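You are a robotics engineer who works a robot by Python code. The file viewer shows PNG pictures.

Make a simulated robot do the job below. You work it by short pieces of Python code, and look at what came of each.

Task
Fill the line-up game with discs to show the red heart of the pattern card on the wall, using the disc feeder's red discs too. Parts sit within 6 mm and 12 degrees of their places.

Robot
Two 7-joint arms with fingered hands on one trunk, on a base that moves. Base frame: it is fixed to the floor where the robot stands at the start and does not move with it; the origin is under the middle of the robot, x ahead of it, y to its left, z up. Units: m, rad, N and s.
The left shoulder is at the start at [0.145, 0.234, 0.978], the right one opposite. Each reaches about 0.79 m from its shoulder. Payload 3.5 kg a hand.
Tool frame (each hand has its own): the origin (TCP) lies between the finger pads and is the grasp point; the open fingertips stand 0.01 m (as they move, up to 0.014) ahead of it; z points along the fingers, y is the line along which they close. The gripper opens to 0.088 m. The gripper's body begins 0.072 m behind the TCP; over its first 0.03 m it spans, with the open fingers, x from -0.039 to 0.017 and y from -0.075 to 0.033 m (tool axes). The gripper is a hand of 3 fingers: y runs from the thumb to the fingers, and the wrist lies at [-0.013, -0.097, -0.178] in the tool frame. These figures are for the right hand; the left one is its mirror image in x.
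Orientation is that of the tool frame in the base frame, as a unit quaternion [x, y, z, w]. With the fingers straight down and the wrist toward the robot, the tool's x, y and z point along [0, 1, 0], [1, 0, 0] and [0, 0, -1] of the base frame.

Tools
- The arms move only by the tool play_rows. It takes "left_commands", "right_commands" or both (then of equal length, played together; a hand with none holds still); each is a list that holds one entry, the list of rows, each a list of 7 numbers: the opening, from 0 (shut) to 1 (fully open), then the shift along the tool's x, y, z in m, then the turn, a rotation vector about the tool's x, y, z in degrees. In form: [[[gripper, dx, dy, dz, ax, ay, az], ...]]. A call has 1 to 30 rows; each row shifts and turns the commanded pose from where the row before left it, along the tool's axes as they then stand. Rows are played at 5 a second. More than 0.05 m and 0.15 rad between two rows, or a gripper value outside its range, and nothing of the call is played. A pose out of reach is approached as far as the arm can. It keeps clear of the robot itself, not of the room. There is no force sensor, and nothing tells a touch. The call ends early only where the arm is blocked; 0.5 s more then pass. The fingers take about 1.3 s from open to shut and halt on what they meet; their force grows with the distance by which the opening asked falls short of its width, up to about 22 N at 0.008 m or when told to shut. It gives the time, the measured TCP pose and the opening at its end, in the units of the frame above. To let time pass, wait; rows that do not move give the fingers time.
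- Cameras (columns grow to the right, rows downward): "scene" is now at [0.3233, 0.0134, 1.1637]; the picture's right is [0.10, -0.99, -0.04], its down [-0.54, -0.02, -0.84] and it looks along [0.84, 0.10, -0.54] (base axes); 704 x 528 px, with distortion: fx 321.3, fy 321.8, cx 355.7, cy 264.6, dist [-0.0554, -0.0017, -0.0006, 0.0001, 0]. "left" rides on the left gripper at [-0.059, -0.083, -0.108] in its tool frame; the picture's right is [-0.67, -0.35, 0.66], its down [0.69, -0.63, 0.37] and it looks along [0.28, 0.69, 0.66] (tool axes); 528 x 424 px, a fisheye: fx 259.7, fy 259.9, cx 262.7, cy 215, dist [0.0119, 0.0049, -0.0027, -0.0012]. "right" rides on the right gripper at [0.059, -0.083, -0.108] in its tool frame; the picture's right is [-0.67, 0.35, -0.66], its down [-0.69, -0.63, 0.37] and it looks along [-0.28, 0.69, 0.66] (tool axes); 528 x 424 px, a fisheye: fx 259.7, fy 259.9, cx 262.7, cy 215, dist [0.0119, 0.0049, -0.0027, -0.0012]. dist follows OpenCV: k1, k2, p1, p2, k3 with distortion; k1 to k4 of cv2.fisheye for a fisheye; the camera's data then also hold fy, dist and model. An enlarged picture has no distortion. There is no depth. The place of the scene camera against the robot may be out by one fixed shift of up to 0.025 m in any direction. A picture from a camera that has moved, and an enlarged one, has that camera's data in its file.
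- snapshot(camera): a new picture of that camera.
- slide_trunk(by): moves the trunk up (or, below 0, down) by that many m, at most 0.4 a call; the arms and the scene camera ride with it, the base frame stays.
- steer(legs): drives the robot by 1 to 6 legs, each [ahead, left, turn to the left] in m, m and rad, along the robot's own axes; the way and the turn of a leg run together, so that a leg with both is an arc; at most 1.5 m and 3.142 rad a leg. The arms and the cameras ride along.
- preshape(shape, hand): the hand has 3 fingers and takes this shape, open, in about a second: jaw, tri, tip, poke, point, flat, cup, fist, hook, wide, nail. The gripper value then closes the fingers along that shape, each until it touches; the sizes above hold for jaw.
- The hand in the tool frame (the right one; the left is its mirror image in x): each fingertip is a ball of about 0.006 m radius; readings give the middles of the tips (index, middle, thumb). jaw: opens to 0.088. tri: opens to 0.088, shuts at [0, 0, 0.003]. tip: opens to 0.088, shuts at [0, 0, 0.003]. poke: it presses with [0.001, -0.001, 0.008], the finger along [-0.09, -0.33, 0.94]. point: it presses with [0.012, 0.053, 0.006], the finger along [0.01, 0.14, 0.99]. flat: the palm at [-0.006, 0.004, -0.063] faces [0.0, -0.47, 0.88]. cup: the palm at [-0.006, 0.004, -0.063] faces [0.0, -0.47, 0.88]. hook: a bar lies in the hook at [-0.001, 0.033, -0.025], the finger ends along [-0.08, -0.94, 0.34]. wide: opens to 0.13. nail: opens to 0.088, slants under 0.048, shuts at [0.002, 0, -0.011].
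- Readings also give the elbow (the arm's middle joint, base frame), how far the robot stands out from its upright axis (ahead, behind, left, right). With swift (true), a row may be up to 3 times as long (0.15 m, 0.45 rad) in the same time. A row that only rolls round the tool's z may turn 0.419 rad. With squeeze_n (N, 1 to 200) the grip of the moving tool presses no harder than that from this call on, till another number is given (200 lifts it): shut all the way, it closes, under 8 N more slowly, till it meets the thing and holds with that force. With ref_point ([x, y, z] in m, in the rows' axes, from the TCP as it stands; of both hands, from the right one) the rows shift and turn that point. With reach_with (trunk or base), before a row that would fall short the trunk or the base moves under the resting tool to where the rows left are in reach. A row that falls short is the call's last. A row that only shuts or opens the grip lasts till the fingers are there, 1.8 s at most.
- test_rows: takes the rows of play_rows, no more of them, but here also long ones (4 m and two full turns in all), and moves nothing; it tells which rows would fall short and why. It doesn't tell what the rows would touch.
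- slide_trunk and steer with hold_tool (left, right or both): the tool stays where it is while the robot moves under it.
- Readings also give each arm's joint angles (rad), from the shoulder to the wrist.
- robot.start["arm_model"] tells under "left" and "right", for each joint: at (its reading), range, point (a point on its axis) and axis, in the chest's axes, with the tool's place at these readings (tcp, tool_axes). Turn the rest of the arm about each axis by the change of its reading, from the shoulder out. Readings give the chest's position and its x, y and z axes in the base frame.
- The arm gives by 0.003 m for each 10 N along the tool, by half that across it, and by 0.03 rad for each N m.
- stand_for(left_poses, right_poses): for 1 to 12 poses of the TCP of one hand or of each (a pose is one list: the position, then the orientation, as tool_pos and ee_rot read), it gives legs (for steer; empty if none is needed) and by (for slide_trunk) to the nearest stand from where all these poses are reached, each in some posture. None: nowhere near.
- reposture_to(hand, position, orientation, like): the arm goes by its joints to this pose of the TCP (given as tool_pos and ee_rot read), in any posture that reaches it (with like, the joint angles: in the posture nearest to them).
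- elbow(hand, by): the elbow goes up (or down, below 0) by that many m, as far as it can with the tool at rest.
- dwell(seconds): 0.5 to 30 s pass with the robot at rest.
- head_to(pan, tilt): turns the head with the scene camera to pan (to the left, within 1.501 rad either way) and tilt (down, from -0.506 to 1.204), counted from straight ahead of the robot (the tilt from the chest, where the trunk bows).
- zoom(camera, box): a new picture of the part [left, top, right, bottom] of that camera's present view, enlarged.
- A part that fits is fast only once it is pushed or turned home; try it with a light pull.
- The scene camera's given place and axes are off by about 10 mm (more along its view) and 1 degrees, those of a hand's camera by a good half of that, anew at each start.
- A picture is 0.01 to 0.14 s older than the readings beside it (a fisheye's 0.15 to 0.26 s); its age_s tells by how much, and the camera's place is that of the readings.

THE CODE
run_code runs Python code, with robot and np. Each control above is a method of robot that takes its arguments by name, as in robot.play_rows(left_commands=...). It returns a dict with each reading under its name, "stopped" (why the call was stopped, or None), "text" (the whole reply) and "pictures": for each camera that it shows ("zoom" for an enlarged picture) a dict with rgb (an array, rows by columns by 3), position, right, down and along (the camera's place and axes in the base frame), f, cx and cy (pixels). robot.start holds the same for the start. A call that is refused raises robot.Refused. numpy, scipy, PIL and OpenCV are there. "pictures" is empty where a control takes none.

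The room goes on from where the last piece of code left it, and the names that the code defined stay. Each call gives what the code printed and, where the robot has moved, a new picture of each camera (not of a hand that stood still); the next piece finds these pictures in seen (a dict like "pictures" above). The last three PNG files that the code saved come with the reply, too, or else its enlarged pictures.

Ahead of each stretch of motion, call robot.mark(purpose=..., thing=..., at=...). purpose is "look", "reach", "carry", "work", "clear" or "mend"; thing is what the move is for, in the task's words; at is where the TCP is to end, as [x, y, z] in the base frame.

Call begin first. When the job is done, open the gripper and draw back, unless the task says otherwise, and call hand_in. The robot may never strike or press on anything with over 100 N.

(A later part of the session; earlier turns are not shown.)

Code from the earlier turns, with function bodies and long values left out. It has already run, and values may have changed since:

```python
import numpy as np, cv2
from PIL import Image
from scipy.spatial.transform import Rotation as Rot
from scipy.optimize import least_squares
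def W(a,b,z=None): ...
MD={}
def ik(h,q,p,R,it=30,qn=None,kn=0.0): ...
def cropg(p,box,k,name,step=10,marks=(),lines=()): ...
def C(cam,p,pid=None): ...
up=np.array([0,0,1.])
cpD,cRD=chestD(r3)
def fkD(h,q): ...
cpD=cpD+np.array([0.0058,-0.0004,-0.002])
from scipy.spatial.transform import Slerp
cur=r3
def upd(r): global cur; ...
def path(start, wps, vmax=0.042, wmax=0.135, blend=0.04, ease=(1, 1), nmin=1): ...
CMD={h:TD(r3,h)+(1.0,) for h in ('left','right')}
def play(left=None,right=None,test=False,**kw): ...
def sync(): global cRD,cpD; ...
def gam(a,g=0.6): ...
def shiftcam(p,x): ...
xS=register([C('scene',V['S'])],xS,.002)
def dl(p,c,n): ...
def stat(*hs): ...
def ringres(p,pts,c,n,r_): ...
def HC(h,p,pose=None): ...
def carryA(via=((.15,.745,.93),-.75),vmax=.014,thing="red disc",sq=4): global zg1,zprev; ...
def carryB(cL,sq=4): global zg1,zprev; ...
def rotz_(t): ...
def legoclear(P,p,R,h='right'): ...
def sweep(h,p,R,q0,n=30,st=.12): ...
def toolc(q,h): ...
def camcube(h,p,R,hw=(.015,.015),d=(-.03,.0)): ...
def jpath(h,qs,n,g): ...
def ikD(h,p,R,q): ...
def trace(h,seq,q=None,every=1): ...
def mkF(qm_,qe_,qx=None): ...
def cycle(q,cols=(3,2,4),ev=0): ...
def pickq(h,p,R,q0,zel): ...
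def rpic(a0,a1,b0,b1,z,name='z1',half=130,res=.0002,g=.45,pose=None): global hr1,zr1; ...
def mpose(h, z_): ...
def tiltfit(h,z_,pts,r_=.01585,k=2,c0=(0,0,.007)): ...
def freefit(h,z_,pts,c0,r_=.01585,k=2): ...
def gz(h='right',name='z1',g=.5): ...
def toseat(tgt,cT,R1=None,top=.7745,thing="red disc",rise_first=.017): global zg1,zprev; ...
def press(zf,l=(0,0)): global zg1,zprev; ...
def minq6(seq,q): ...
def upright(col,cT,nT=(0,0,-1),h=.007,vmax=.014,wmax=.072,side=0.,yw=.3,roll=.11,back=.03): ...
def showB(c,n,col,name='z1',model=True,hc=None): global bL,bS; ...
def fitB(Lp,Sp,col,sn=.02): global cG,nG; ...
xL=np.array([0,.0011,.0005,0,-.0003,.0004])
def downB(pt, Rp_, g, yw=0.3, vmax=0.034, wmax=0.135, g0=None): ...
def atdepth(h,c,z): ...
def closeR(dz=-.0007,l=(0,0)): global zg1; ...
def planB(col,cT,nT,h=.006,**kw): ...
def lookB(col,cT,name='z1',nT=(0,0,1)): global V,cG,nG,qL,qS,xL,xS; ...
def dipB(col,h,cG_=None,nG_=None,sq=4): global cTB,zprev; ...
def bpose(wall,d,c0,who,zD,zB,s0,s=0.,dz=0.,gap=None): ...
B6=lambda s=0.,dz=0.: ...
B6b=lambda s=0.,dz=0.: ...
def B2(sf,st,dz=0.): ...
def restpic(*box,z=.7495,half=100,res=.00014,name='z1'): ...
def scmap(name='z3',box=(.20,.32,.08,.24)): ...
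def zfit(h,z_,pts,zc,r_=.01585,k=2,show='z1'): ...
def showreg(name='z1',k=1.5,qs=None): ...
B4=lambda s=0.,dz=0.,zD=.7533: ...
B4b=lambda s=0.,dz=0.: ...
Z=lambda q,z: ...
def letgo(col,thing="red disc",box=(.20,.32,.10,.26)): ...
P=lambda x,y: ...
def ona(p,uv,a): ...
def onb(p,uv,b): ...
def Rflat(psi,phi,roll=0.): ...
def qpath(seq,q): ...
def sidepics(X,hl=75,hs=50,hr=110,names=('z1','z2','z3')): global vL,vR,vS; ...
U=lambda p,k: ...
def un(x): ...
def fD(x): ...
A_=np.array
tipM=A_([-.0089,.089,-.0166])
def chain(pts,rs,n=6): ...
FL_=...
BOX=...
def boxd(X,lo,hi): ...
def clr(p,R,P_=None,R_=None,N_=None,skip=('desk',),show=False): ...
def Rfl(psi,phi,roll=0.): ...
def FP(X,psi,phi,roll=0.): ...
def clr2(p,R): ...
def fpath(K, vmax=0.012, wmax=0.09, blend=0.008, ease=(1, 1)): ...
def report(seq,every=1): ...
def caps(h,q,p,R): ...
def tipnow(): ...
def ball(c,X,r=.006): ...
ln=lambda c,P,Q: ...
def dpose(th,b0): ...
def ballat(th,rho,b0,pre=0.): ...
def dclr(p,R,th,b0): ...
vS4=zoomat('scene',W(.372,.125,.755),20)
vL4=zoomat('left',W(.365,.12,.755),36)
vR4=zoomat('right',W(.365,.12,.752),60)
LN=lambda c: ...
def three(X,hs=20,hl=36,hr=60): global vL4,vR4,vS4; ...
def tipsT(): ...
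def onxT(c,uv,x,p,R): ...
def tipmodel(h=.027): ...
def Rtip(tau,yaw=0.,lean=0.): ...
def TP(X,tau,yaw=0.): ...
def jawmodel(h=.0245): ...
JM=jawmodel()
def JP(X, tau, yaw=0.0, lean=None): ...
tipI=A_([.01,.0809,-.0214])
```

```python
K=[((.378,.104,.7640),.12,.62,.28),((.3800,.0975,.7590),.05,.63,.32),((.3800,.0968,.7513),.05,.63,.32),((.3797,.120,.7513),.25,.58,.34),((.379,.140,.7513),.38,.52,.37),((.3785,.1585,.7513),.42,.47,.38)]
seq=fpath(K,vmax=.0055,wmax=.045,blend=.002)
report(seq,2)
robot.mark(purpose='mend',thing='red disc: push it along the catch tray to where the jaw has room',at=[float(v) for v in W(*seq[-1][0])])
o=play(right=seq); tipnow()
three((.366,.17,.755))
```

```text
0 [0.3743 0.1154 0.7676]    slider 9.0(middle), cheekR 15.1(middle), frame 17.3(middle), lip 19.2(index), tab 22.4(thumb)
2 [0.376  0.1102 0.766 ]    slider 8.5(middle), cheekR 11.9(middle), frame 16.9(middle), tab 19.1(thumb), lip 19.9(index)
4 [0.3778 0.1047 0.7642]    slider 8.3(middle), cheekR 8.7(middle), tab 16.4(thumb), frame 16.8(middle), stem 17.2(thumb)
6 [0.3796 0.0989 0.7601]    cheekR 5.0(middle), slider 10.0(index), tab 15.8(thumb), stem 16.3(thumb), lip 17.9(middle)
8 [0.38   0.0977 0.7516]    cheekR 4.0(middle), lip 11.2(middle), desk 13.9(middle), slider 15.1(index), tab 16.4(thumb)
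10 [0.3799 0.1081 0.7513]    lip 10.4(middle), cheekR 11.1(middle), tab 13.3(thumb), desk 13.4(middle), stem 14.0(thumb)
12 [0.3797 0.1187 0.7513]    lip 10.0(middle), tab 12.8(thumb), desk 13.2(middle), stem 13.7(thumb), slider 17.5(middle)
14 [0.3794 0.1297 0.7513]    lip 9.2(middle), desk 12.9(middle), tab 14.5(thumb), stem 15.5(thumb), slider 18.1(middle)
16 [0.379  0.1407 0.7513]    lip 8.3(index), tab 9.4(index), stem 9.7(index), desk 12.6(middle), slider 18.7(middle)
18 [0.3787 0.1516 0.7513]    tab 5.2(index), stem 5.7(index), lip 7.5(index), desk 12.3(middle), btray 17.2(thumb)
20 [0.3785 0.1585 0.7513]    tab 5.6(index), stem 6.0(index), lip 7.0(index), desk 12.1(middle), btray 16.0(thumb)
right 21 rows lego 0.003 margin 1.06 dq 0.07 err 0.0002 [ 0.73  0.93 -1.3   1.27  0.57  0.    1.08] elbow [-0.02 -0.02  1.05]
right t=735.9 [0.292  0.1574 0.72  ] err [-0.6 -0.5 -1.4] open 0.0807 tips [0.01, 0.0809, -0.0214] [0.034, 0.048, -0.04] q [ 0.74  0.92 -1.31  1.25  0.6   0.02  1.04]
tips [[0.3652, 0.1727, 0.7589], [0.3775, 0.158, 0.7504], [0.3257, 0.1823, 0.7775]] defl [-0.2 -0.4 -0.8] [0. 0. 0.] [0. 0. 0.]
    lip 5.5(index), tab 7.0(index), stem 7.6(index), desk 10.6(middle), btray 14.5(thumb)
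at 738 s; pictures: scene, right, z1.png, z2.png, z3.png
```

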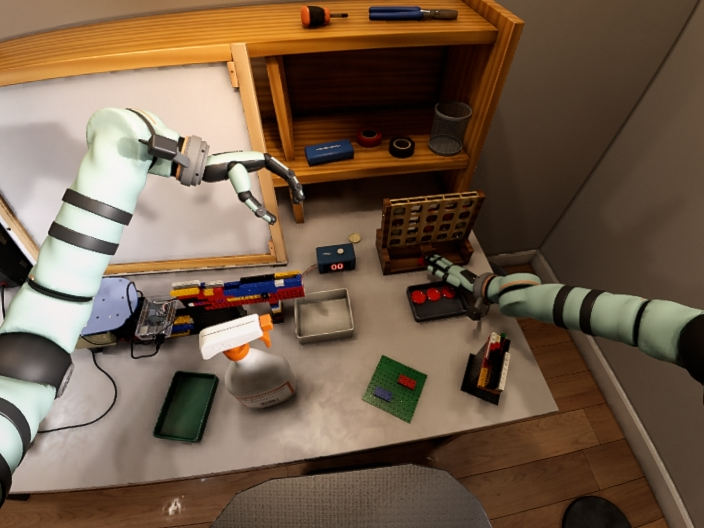

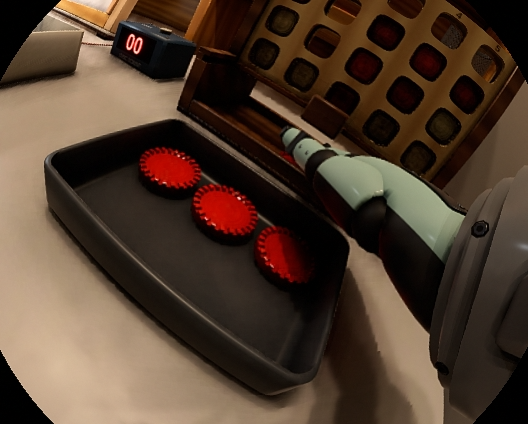

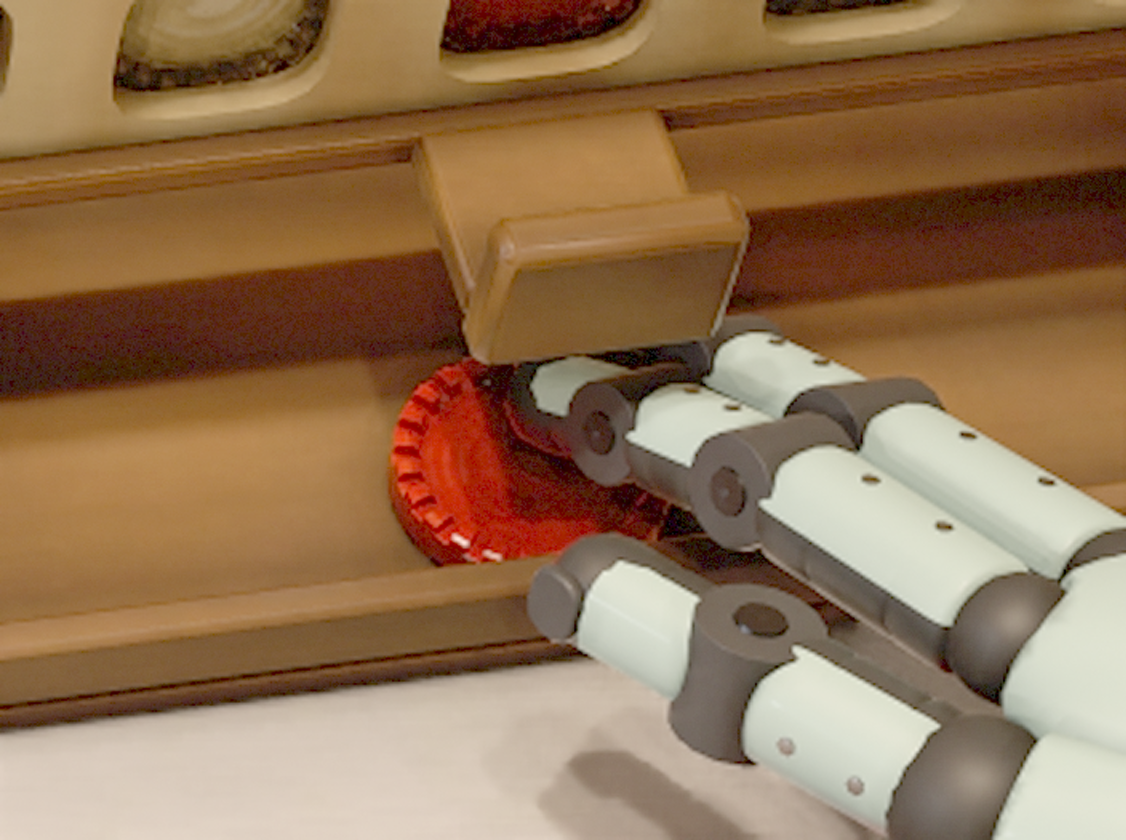

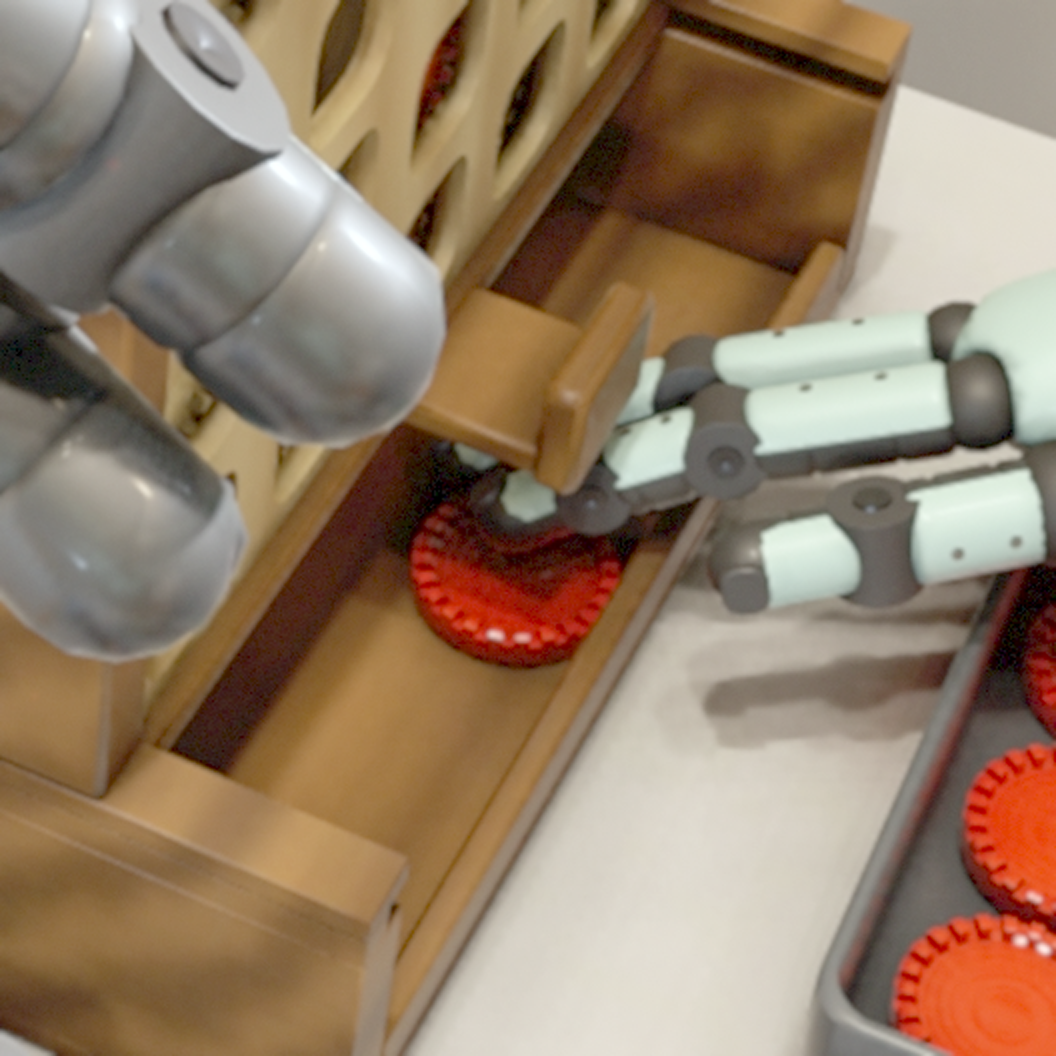

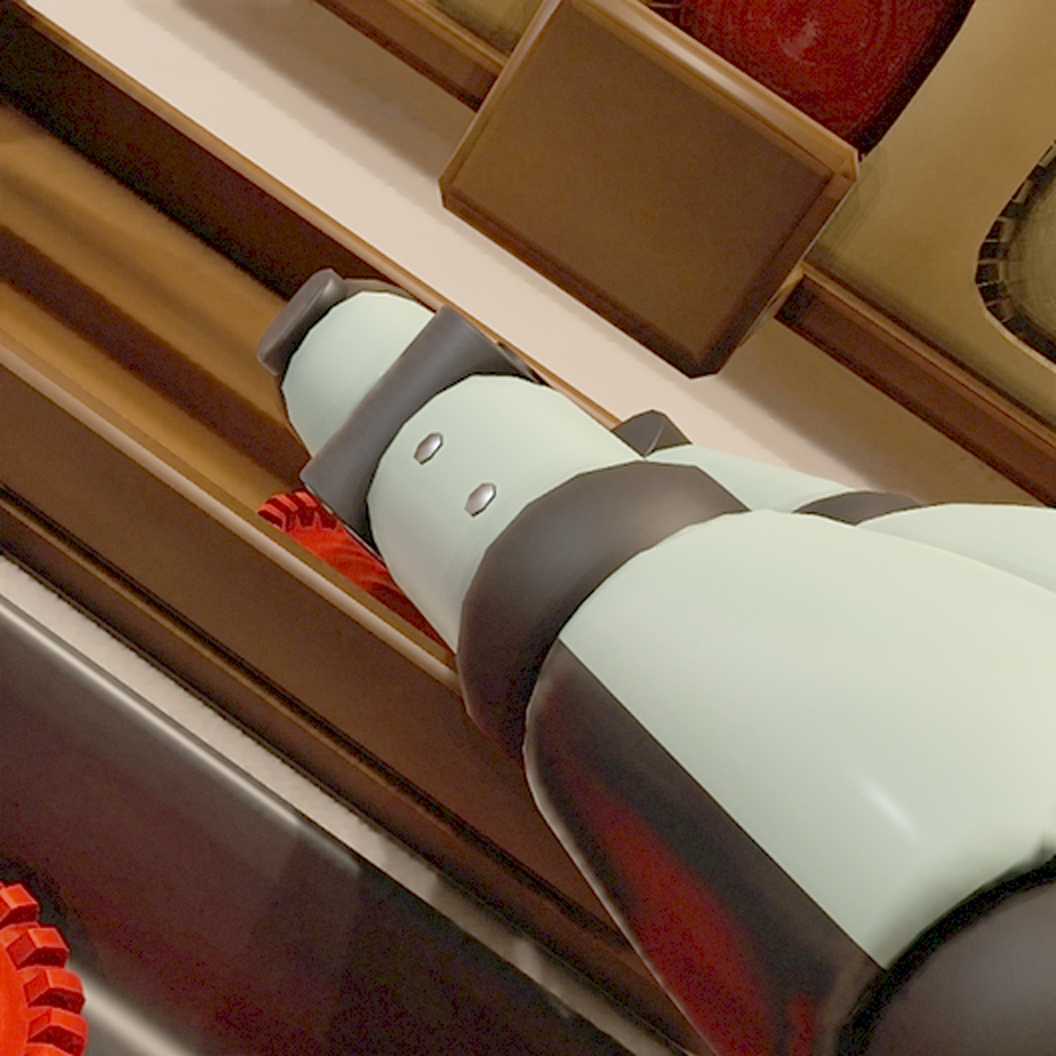

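```python
s_=shiftcam(C('scene',vS4),xS); l_=shiftcam(C('left',vL4),xL)
pts=[U(p_,1.6) for p_ in [(464,361),(440,369),(418,386),(402,410),(394,440),(395,470)]]
ptl=[U(p_,2) for p_ in [(452,497),(430,513),(415,538),(411,568),(619,565)]]
ptb=[U(p_,2) for p_ in [(420,610),(445,640),(480,658),(520,665),(560,658)]]
so=least_squares(lambda x:np.r_[ringres(s_,pts,W(x[0],x[1],.7482),up,.0158),ringres(l_,ptl,W(x[0],x[1],.7482),up,.0158),ringres(l_,ptb,W(x[0],x[1],.7425),up,.0158)],[.365,.177],x_scale=1e-3); print(so.x,np.round(so.fun,1))
def boxl(c,k):
    lo,hi=BOX[k]; L=[]
    for i in range(3):
        for u in (0,1):
            for v in (0,1):
                P=[0,0,0];Q=[0,0,0]; j,k_=(i+1)%3,(i+2)%3; P[i]=lo[i];Q[i]=hi[i]; P[j]=Q[j]=(lo,hi)[u][j]; P[k_]=Q[k_]=(lo,hi)[v][k_]; L.append(ln(c,P,Q))
    return L
Image.fromarray(cropg(dict(rgb=gam(vS4['rgb'],.4)),(180,40,560,430),3,None,lines=dl(s_,W(*so.x[:2],.7452),up)+boxl(s_,'tab')+boxl(s_,'stem'))).save('z1.png')
pm,Rm=mpose('right',vR4); h4=HC('right',vR4,(pm,Rm))
Image.fromarray(cropg(dict(rgb=gam(vR4['rgb'],.4)),(0,0,528,528),2,None,lines=dl(h4,W(*so.x[:2],.7452),up)+boxl(h4,'tab')+boxl(h4,'stem')+boxl(h4,'lip'))).save('z2.png')
sync()
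pJ,RJ=JP((.3645,.177,.7488),.38,-.04)
for q0 in ([1.05,.9,-1.4,1.15,-1.25,1.08,1.25],[.74,.92,-1.31,1.25,.6,-.5,2.0],[.74,.92,-1.31,1.25,1.5,-.8,-.5],[.74,.92,-1.31,1.25,-.6,.5,.8]):
    q,e=ik('right',q0,cRD.T@(pJ-cpD),cRD.T@RJ,it=100); P=fkD('right',q)[2]; print(np.round(q,2),round(e,4),'elbow',np.round(P[3],3),'wrist',np.round(P[5],3),'lego %.3f'%legoclear(P,pJ,RJ))
print(MD['right']['rng'])
```

```text
[0.3655 0.1733] [ 1.6  0.2  0.6  1.6  2.   1.  -0.7 -1.1 -1.7 -3.7  0.2 -1.1 -2.1 -2.1 -2.1 -1. ]
[ 0.98  0.64 -1.16  0.69 -1.12  0.93  0.84] 0.0002 elbow [0.054 0.062 1.054] wrist [0.307 0.074 0.918] lego 0.095
[ 1.14  0.67 -1.7   0.69 -0.46  0.82  0.66] 0.0002 elbow [0.073 0.066 1.086] wrist [0.307 0.074 0.918] lego 0.103
[ 0.9   0.59 -0.88  0.68  2.24 -1.04 -1.71] 0.0001 elbow [0.045 0.068 1.037] wrist [0.307 0.074 0.918] lego 0.086
[ 1.07  0.67 -1.48  0.69 -0.73  0.85  0.75] 0.0 elbow [0.065 0.063 1.074] wrist [0.307 0.074 0.918] lego 0.103
[[-1.1519  2.9671]
 [-0.4014  2.5656]
 [-2.5656  2.5656]
 [ 0.0349  2.5133]
 [-2.8623  2.8623]
 [-2.8623  2.8623]
 [-3.002   3.002 ]]
at 738 s; pictures: z1.png, z2.png
```

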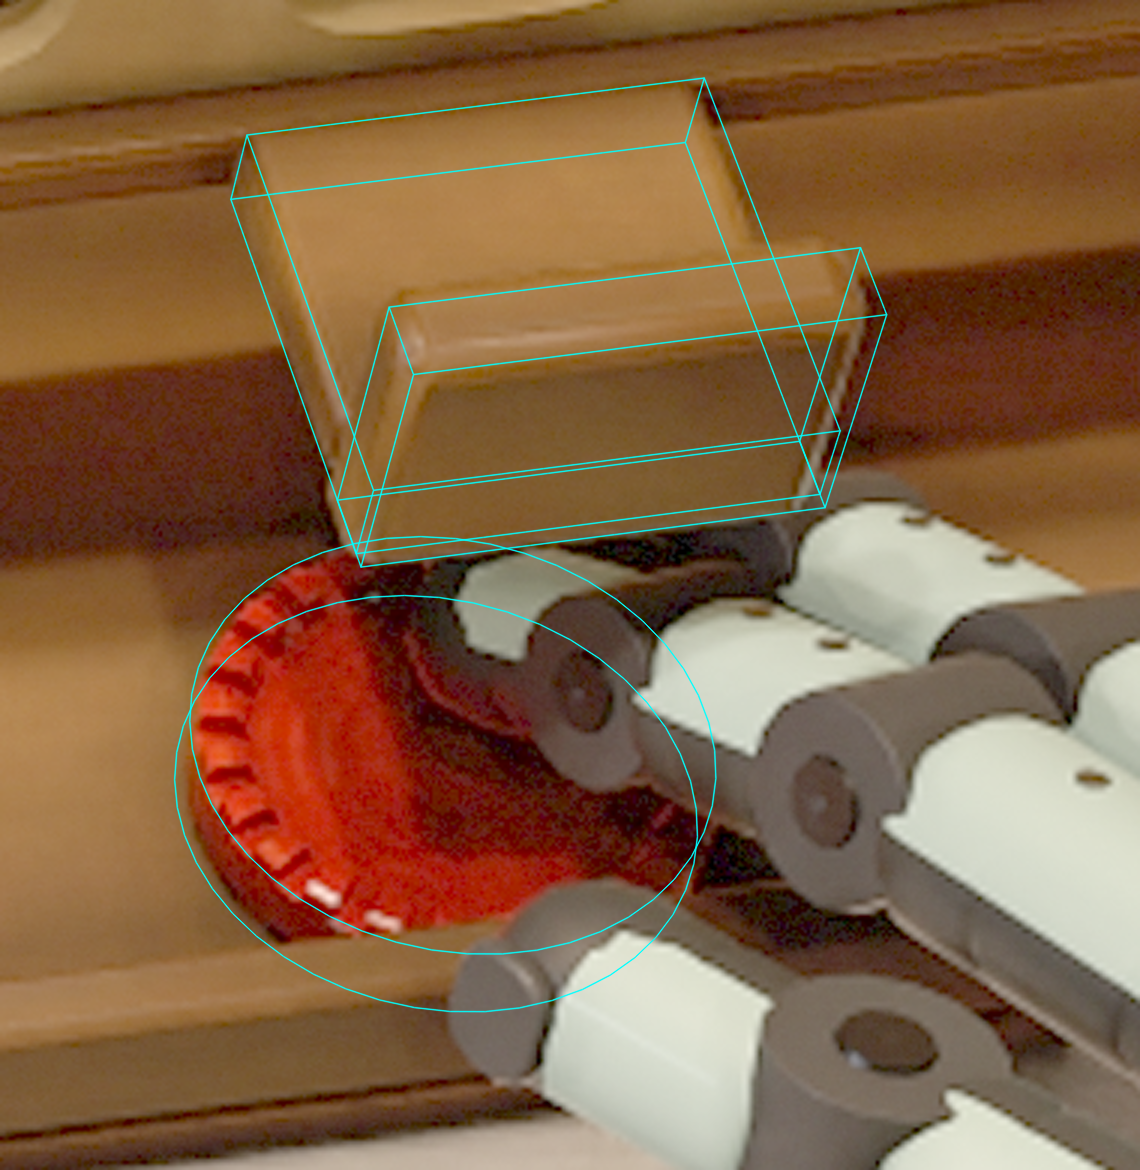

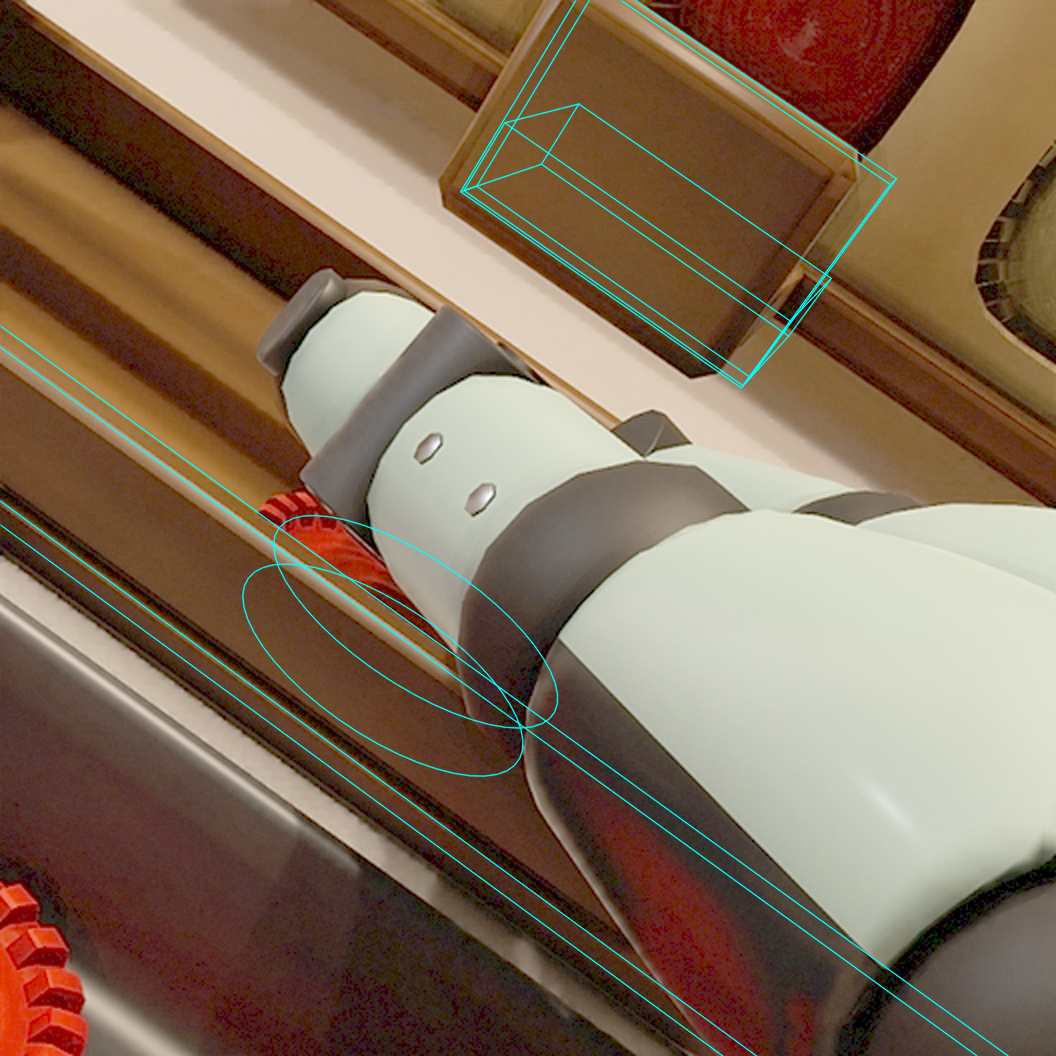

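```python
for ta in (.3,.35,.4,.45):
    for yw in (-.08,-.03,.03):
        print(ta,yw,end=''); clr(*JP((.3652,.1735,.7488),ta,yw),*JM,show=True)
sync()
s1=fpath([((.379,.150,.7530),.41,.48,.38),((.376,.139,.758),.38,.52,.38),((.360,.134,.774),.38,.58,.40),((.340,.142,.795),.42,.62,.48)],vmax=.012,wmax=.09,blend=.004,ease=(1,0))
Q=qpath(s1,cur['right_joint angles']); print(np.round(Q,2))
pH,RH=JP((.318,.174,.795),.42,-.03)
for qn in ([.95,.85,-1.3,1.1,-.9,.9,.9],):
    qH=ikD('right',pH,RH,qn); print(np.round(qH,2),np.round(fkD('right',qH)[2][3],3))
s2=jpath('right',[Q[-1],qH],14,1.0)
s2[-1]=(pH,RH,1.0)
for p,R,g in s1+s2: print(np.round(p+R@tipM,3),end=''); clr(p,R,show=True)
Q2=qpath(s1+s2,cur['right_joint angles']); print(np.round(Q2[len(s1):],2))
```

```text
0.3 -0.08    slider 2.7(middle), lip 5.6(thumb), tab 6.6(index), stem 7.4(index), frame 9.9(middle)
0.3 -0.03    slider 4.3(middle), lip 5.1(index), tab 6.4(middle), stem 7.3(index), postR 11.1(wrist)
0.3 0.03    lip 3.5(index), postR 5.7(wrist), tab 5.9(middle), slider 6.3(middle), stem 7.1(index)
0.35 -0.08    slider 4.2(middle), lip 4.9(thumb), tab 6.4(middle), stem 8.2(index), desk 11.0(thumb)
0.35 -0.03    lip 4.7(index), slider 5.8(middle), tab 6.0(middle), stem 8.0(index), desk 11.0(thumb)
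0.35 0.03    lip 3.1(index), tab 5.5(middle), slider 7.8(middle), stem 7.8(index), desk 11.0(thumb)
0.4 -0.08    lip 4.1(thumb), slider 5.7(middle), tab 6.2(middle), stem 8.9(index), desk 10.8(thumb)
0.4 -0.03    lip 4.1(index), tab 5.8(middle), slider 7.2(middle), stem 8.7(index), desk 10.8(thumb)
0.4 0.03    lip 2.6(index), tab 5.1(middle), stem 8.5(middle), slider 8.9(middle), desk 10.8(thumb)
0.45 -0.08    lip 3.3(thumb), tab 6.2(middle), slider 6.9(middle), stem 9.0(middle), desk 10.6(thumb)
0.45 -0.03    lip 3.5(index), tab 5.6(middle), slider 8.4(middle), stem 8.7(middle), desk 10.6(thumb)
0.45 0.03    lip 2.1(index), tab 5.0(middle), stem 8.3(middle), slider 10.2(middle), desk 10.6(thumb)
[[ 0.74  0.93 -1.31  1.27  0.6   0.    1.05]
 [ 0.76  0.97 -1.33  1.3   0.63 -0.03  1.08]
 [ 0.77  1.01 -1.35  1.37  0.67 -0.09  1.11]
 [ 0.8   1.06 -1.38  1.44  0.71 -0.13  1.14]
 [ 0.83  1.11 -1.4   1.5   0.75 -0.16  1.16]
 [ 0.85  1.15 -1.43  1.56  0.78 -0.18  1.18]
 [ 0.88  1.18 -1.46  1.62  0.82 -0.19  1.2 ]]
[ 1.    0.98 -1.36  1.27 -0.98  0.63  1.1 ] [ 0.021 -0.015  1.105]
[0.379 0.155 0.752]    tab 4.6(index), stem 5.1(index), lip 7.9(index), desk 12.9(middle), btray 17.1(thumb)
[0.378 0.145 0.755]    tab 4.8(index), stem 5.1(index), lip 10.8(middle), slider 16.5(middle), desk 16.6(middle)
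[0.372 0.138 0.762]    tab 5.7(index), stem 5.8(index), lip 14.2(middle), slider 14.6(middle), lego 18.2(cam)
[0.364 0.135 0.77 ]    tab 5.5(index), stem 5.7(index), lip 15.6(middle), slider 16.2(middle), lego 19.5(cam)
[0.356 0.136 0.778]    tab 6.7(index), stem 7.4(index), lip 19.0(middle), slider 19.7(middle), lego 24.2(cam)
[0.348 0.139 0.787]    tab 10.9(index), stem 12.9(index), lip 26.4(middle), slider 26.8(middle), lego 31.3(cam)
[0.34  0.142 0.795]    tab 16.7(middle), stem 17.6(middle), slider 34.9(middle), lip 35.0(middle), lego 40.2(cam)
[0.353 0.153 0.81 ]    tab 4.5(middle), stem 14.6(middle), slider 27.9(middle), frame 27.9(middle), lego 39.1(cam)
[0.362 0.165 0.825]    tab 15.7(middle), frame 18.4(middle), stem 27.2(middle), slider 32.1(middle), lego 37.8(cam)
[0.369 0.179 0.837]    frame 11.9(middle), tab 29.7(middle), lego 36.3(cam), stem 40.0(middle), slider 41.6(middle)
[0.372 0.192 0.848]    frame 8.3(middle), lego 34.8(cam), tab 41.2(middle), stem 50.9(middle), slider 51.5(middle)
[0.373 0.206 0.857]    frame 7.4(middle), lego 33.6(cam), postL 52.0(index), tab 52.1(middle), slider 59.9(middle)
[0.372 0.219 0.863]    frame 8.8(middle), lego 32.7(cam), postL 42.7(middle), tab 62.1(middle), slider 66.2(middle)
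[0.368 0.231 0.866]    frame 12.2(middle), postL 31.8(middle), lego 32.6(cam), slider 70.1(middle), tab 70.3(middle)
[0.363 0.242 0.867]    frame 17.2(middle), postL 24.5(middle), lego 33.5(cam), cheekL 70.4(index), slider 71.7(middle)
[0.357 0.252 0.865]    postL 22.8(middle), frame 23.4(middle), lego 35.7(cam), cheekL 66.2(index), slider 71.5(middle)
[0.35  0.259 0.861]    postL 26.4(middle), frame 30.4(middle), lego 39.4(cam), cheekL 61.3(index), slider 69.7(middle)
[0.343 0.264 0.854]    postL 32.8(middle), frame 37.7(middle), lego 44.5(cam), cheekL 55.1(middle), slider 67.0(middle)
[0.336 0.266 0.845]    postL 40.0(middle), frame 45.0(middle), cheekL 46.9(middle), lego 51.1(cam), slider 64.1(middle)
[0.329 0.265 0.834]    cheekL 38.6(middle), postL 46.9(middle), frame 51.9(middle), lego 59.1(cam), slider 61.5(middle)
[0.323 0.262 0.823]    cheekL 31.7(middle), postL 53.4(middle), btray 55.5(index), frame 58.1(middle), slider 60.1(middle)
[[ 0.87  1.17 -1.43  1.59  0.74 -0.14  1.13]
 [ 0.88  1.15 -1.42  1.57  0.68 -0.08  1.07]
 [ 0.9   1.14 -1.43  1.54  0.61 -0.02  1.  ]
 [ 0.92  1.12 -1.45  1.52  0.55  0.05  0.93]
 [ 0.96  1.11 -1.48  1.49  0.48  0.11  0.88]
 [ 0.99  1.1  -1.51  1.47  0.42  0.18  0.82]
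 [ 1.03  1.09 -1.55  1.44  0.35  0.24  0.78]
 [ 1.07  1.07 -1.6   1.42  0.29  0.29  0.73]
 [ 1.11  1.06 -1.65  1.39  0.22  0.34  0.7 ]
 [ 1.15  1.04 -1.7   1.37  0.15  0.38  0.66]
 [ 1.19  1.02 -1.75  1.34  0.08  0.42  0.63]
 [ 1.23  1.   -1.81  1.32  0.02  0.45  0.61]
 [ 1.27  0.98 -1.87  1.29 -0.04  0.48  0.59]
 [ 1.31  0.96 -1.93  1.26 -0.1   0.5   0.58]]
at 738 s; pictures: none, as the robot has not moved
```

```python
pH,RH=JP((.312,.174,.800),.42,-.03)
s1=fpath([((.379,.150,.7530),.41,.48,.38),((.376,.139,.758),.38,.52,.38),((.360,.133,.774),.38,.58,.40),((.338,.138,.797),.42,.64,.48)],vmax=.012,wmax=.09,blend=.004,ease=(1,0))
p1,R1,_=s1[-1]; Rm_=Slerp([0,1],Rot.from_matrix([R1,RH]))(.55).as_matrix()
s2=path(s1[-1],[(A_([.268,.148,.800]),Rm_,1.),(pH,RH,1.)],vmax=.014,wmax=.12,blend=.012,ease=(0,1))
for p,R,g in (s1+s2)[5::2]: print(np.round(p+R@tipM,3),end=''); clr(p,R,show=True)
print(len(s1+s2),min(clr(p,R) for p,R,_ in s1+s2)); sync(); trace('right',s1+s2,None,4)
print('jaw open',end=''); clr(pH,RH,*jawmodel(.05),show=True)
robot.mark(purpose='mend',thing='red disc in the catch tray: pinch it under the tab',at=[float(v) for v in W(*JP((.3652,.1735,.7488),.38,-.03)[0])])
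o=play(right=s1+s2)
o=upd(robot.preshape(shape='jaw',hand='right')); CMD['right']=(pH,RH,1.0); stat('right')
three((.36,.175,.765),hs=30,hl=50,hr=80)
```

```text
[0.353 0.135 0.782]    tab 9.5(index), stem 10.2(index), lip 21.6(middle), slider 22.3(middle), lego 27.2(cam)
[0.338 0.138 0.797]    tab 20.5(index), stem 22.4(middle), slider 37.1(middle), lip 37.3(middle), frame 42.7(middle)
[0.341 0.159 0.81 ]    tab 8.0(middle), stem 17.0(middle), lego 35.4(cam), slider 38.3(middle), frame 40.1(middle)
[0.339 0.179 0.821]    tab 16.4(middle), stem 27.1(middle), lego 28.1(cam), frame 42.0(middle), slider 45.3(middle)
[0.333 0.198 0.829]    lego 24.7(cam), tab 27.9(middle), stem 38.2(middle), frame 48.0(middle), slider 55.2(middle)
[0.327 0.217 0.833]    lego 26.8(cam), tab 42.9(middle), stem 51.6(middle), frame 54.1(middle), cheekL 61.6(middle)
[0.324 0.237 0.833]    lego 35.7(cam), cheekL 49.0(middle), frame 56.8(middle), tab 57.8(middle), postL 58.9(middle)
[0.32  0.254 0.831]    cheekL 41.7(middle), lego 52.0(cam), postL 57.5(middle), frame 61.1(middle), btray 62.9(index)
[0.317 0.262 0.828]    cheekL 39.3(middle), postL 59.3(middle), btray 60.1(index), frame 64.1(middle), lego 65.1(cam)
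22 0.004619208780271049
0 [0.293 0.155 0.722] z [ 0.12  0.36 -0.92] y [0.97 0.16 0.19] [ 0.74  0.93 -1.31  1.27  0.6   0.    1.05] elb [-0.02 -0.02  1.05] lego 0.003 bot 0.314
4 [0.271 0.137 0.754] z [ 0.04  0.34 -0.94] y [0.99 0.12 0.09] [ 0.82  1.09 -1.4   1.47  0.73 -0.15  1.15] elb [-0.03 -0.05  1.09] lego 0.016 bot 0.323
8 [0.251 0.143 0.786] z [-0.02  0.33 -0.94] y [0.98 0.21 0.05] [ 0.98  1.2  -1.58  1.62  0.83 -0.12  1.11] elb [-0.02 -0.06  1.14] lego 0.025 bot 0.314
12 [0.262 0.146 0.795] z [ 0.08  0.17 -0.98] y [0.79 0.59 0.17] [ 1.18  1.17 -1.84  1.56  0.63  0.12  0.86] elb [ 0.01 -0.04  1.16] lego 0.010 bot 0.334
16 [0.281 0.155 0.801] z [ 0.23  0.07 -0.97] y [0.46 0.87 0.17] [ 1.3   1.09 -1.98  1.47  0.36  0.3   0.67] elb [ 0.03 -0.02  1.18] lego 0.018 bot 0.351
20 [0.31  0.172 0.804] z [ 0.39  0.03 -0.92] y [0.06 1.   0.06] [ 1.38  0.97 -2.04  1.32  0.12  0.47  0.46] elb [0.06 0.01 1.18] lego 0.054 bot 0.342
right 22 rows lego 0.003 margin 0.52 dq 0.09 err 0.0002 [ 1.38  0.96 -2.04  1.31  0.1   0.48  0.45] elbow [0.06 0.01 1.18]
jaw open    btray 35.7(thumb), tab 38.2(middle), stem 41.6(middle), cheekL 44.9(middle), cheekR 47.9(thumb)
right t=743.4 [0.3124 0.174  0.8041] err [-0.2  0.2 -0.2] open 0.0807 tips [0.01, 0.0809, -0.0214] [0.034, 0.048, -0.04] q [ 1.38  0.96 -2.04  1.3   0.07  0.49  0.47]
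right t=744.3 [0.3121 0.1742 0.8035] err [-0.5  0.5 -0.8] open 0.082 tips [0.0053, 0.0513, 0.0011] [0.0086, -0.0419, 0.0044] q [ 1.37  0.96 -2.03  1.3   0.07  0.48  0.46]
at 745 s; pictures: scene, right, z1.png, z2.png, z3.png
```

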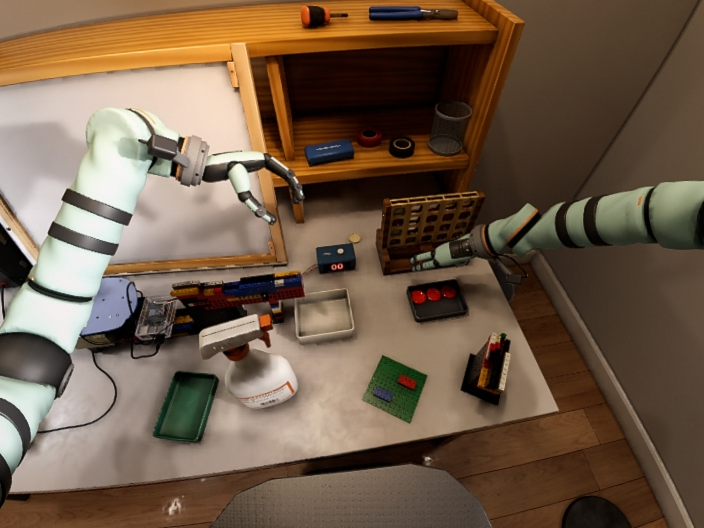

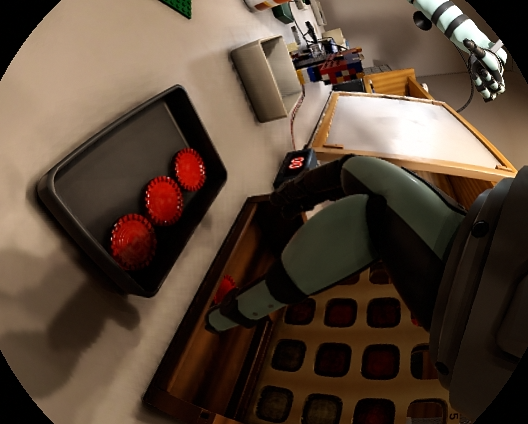

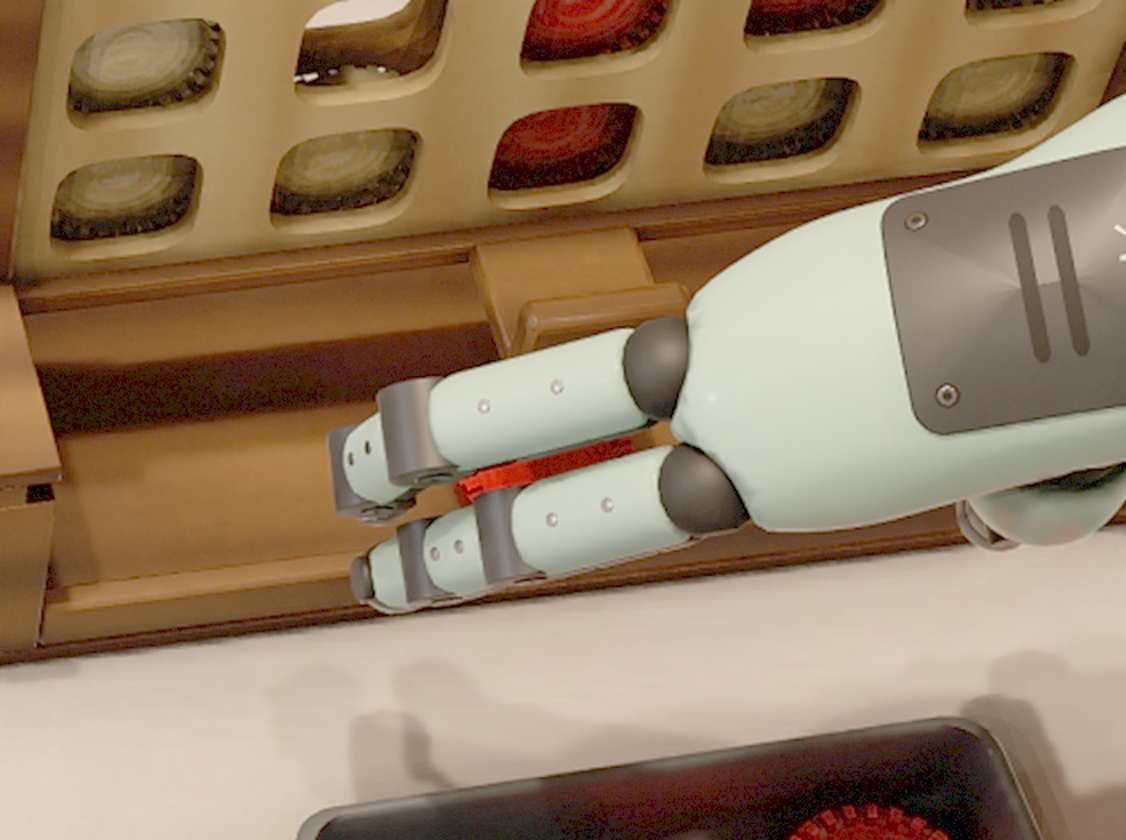

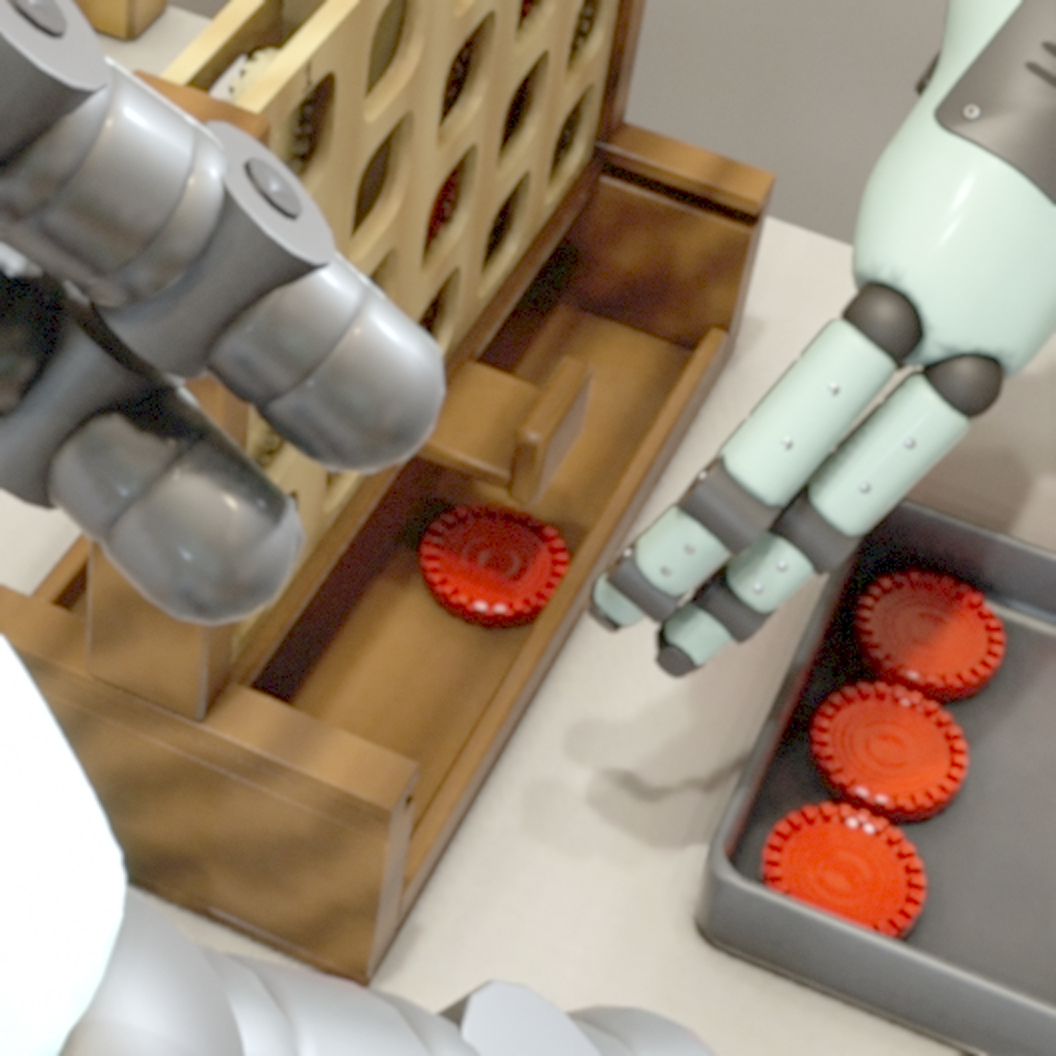

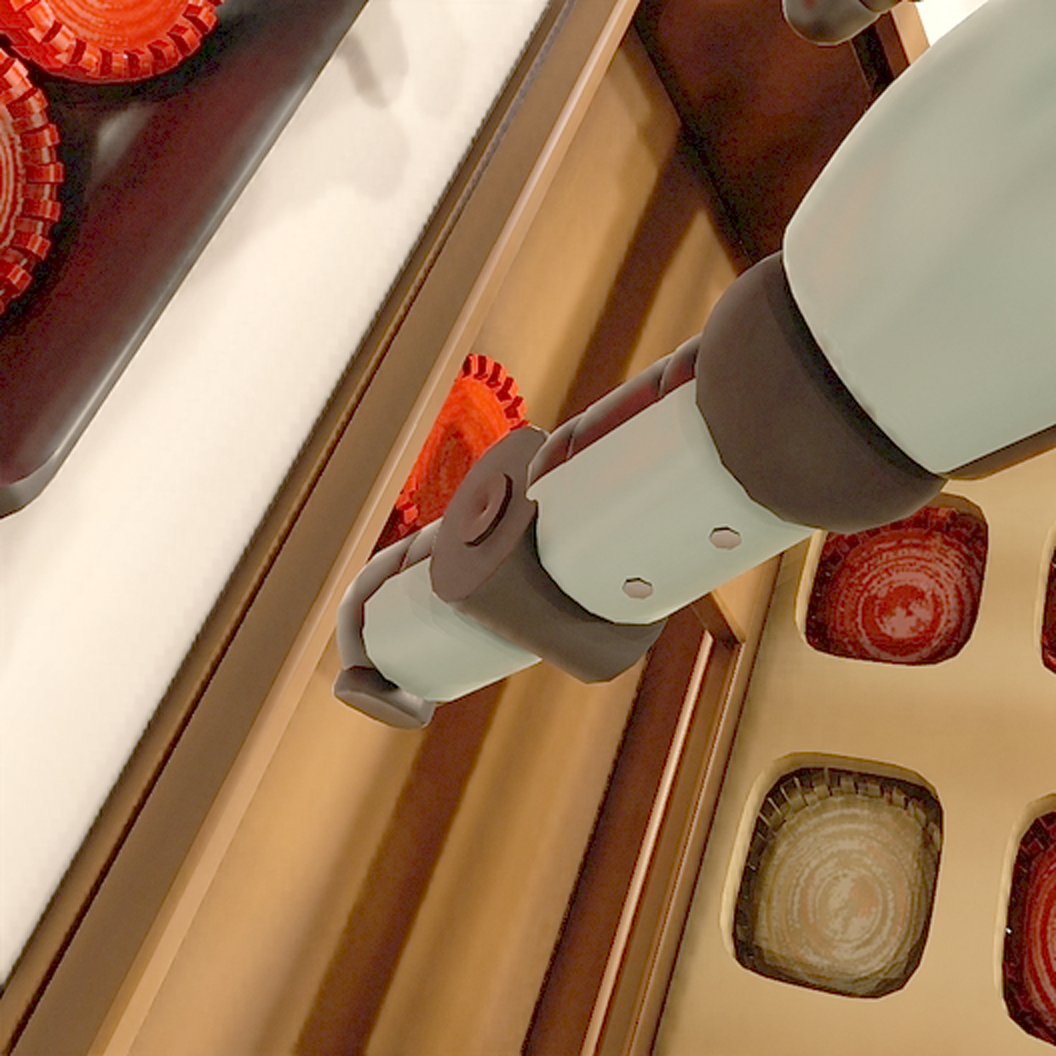

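```python
def jpathX(K,g,vmax=.008,wmax=.05,blend=.004,ease=(1,1)):
    p,R,g0=CMD['right']; o_=A_([.0023,0,.0037]); s_=path((p+R@o_,R,g0),[(A_(X),JP(X,ta,yw)[1],g) for X,ta,yw in K],vmax=vmax,wmax=wmax,blend=blend,ease=ease)
    return [(X-R@o_,R,g) for X,R,_ in s_]
def jreport(seq,M,every=1):
    for i,(p,R,g) in enumerate(seq):
        if i%every==0 or i==len(seq)-1: print(i,np.round(p+R@A_([.0023,0,.0037]),4),end=''); clr(p,R,*M,show=True)
    sync(); trace('right',seq,None,0)
JM=jawmodel(.026)
seq=jpathX([((.336,.174,.773),.46,-.03),((.355,.174,.766),.46,-.03),((.3645,.174,.7585),.42,-.03)],.45,vmax=.009)
jreport(seq,JM)
o=play(right=seq,squeeze_n=2); print(cur['right_fingertips'])
three((.365,.175,.765),hs=30,hl=45,hr=70)
```

```text
0 [0.3137 0.174  0.7981]    tab 22.7(middle), stem 26.5(middle), btray 35.5(index), lip 46.9(thumb), slider 50.4(middle)
1 [0.3184 0.174  0.7928]    tab 18.3(middle), stem 20.5(middle), btray 32.8(index), lip 39.8(thumb), slider 44.7(middle)
2 [0.3239 0.174  0.7867]    tab 13.6(middle), stem 14.5(middle), btray 31.3(index), lip 31.7(thumb), slider 38.7(middle)
3 [0.3293 0.174  0.7805]    tab 9.2(middle), stem 10.0(middle), lip 23.7(thumb), btray 31.4(index), slider 33.3(middle)
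4 [0.3348 0.174  0.7746]    tab 6.3(middle), stem 6.8(middle), lip 15.9(thumb), slider 28.0(middle), btray 32.8(index)
5 [0.3419 0.174  0.7708]    tab 6.1(middle), stem 6.1(middle), lip 10.4(thumb), slider 21.7(middle), frame 29.3(middle)
6 [0.3496 0.174  0.768 ]    stem 7.0(middle), tab 7.1(middle), lip 7.5(thumb), slider 15.5(middle), frame 23.3(middle)
7 [0.3569 0.174  0.7644]    lip 6.3(index), stem 8.2(middle), tab 9.4(middle), slider 10.0(middle), frame 17.8(middle)
8 [0.3625 0.174  0.76  ]    slider 6.2(middle), lip 7.6(index), stem 9.3(middle), tab 9.7(middle), frame 13.9(middle)
9 [0.3645 0.174  0.7585]    slider 4.7(middle), lip 8.4(index), tab 9.1(middle), stem 9.7(middle), frame 12.5(middle)
right 10 rows lego 0.058 margin 0.54 dq 0.10 err 0.0002 [ 1.27  0.69 -2.03  0.79  0.02  0.76  0.43] elbow [0.08 0.06 1.11]
right t=747.0 [0.3659 0.1763 0.7612] err [ 0.8  2.5 -1.6] open 0.0396 tips [0.0047, 0.0253, 0.0031] [0.0005, -0.0262, 0.0037] q [ 1.26  0.67 -2.02  0.74  0.    0.78  0.43]
[[0.0047, 0.0253, 0.0031], [-0.0091, 0.0254, 0.0027], [0.0005, -0.0262, 0.0037]]
at 747 s; pictures: scene, right, z1.png, z2.png, z3.png
```

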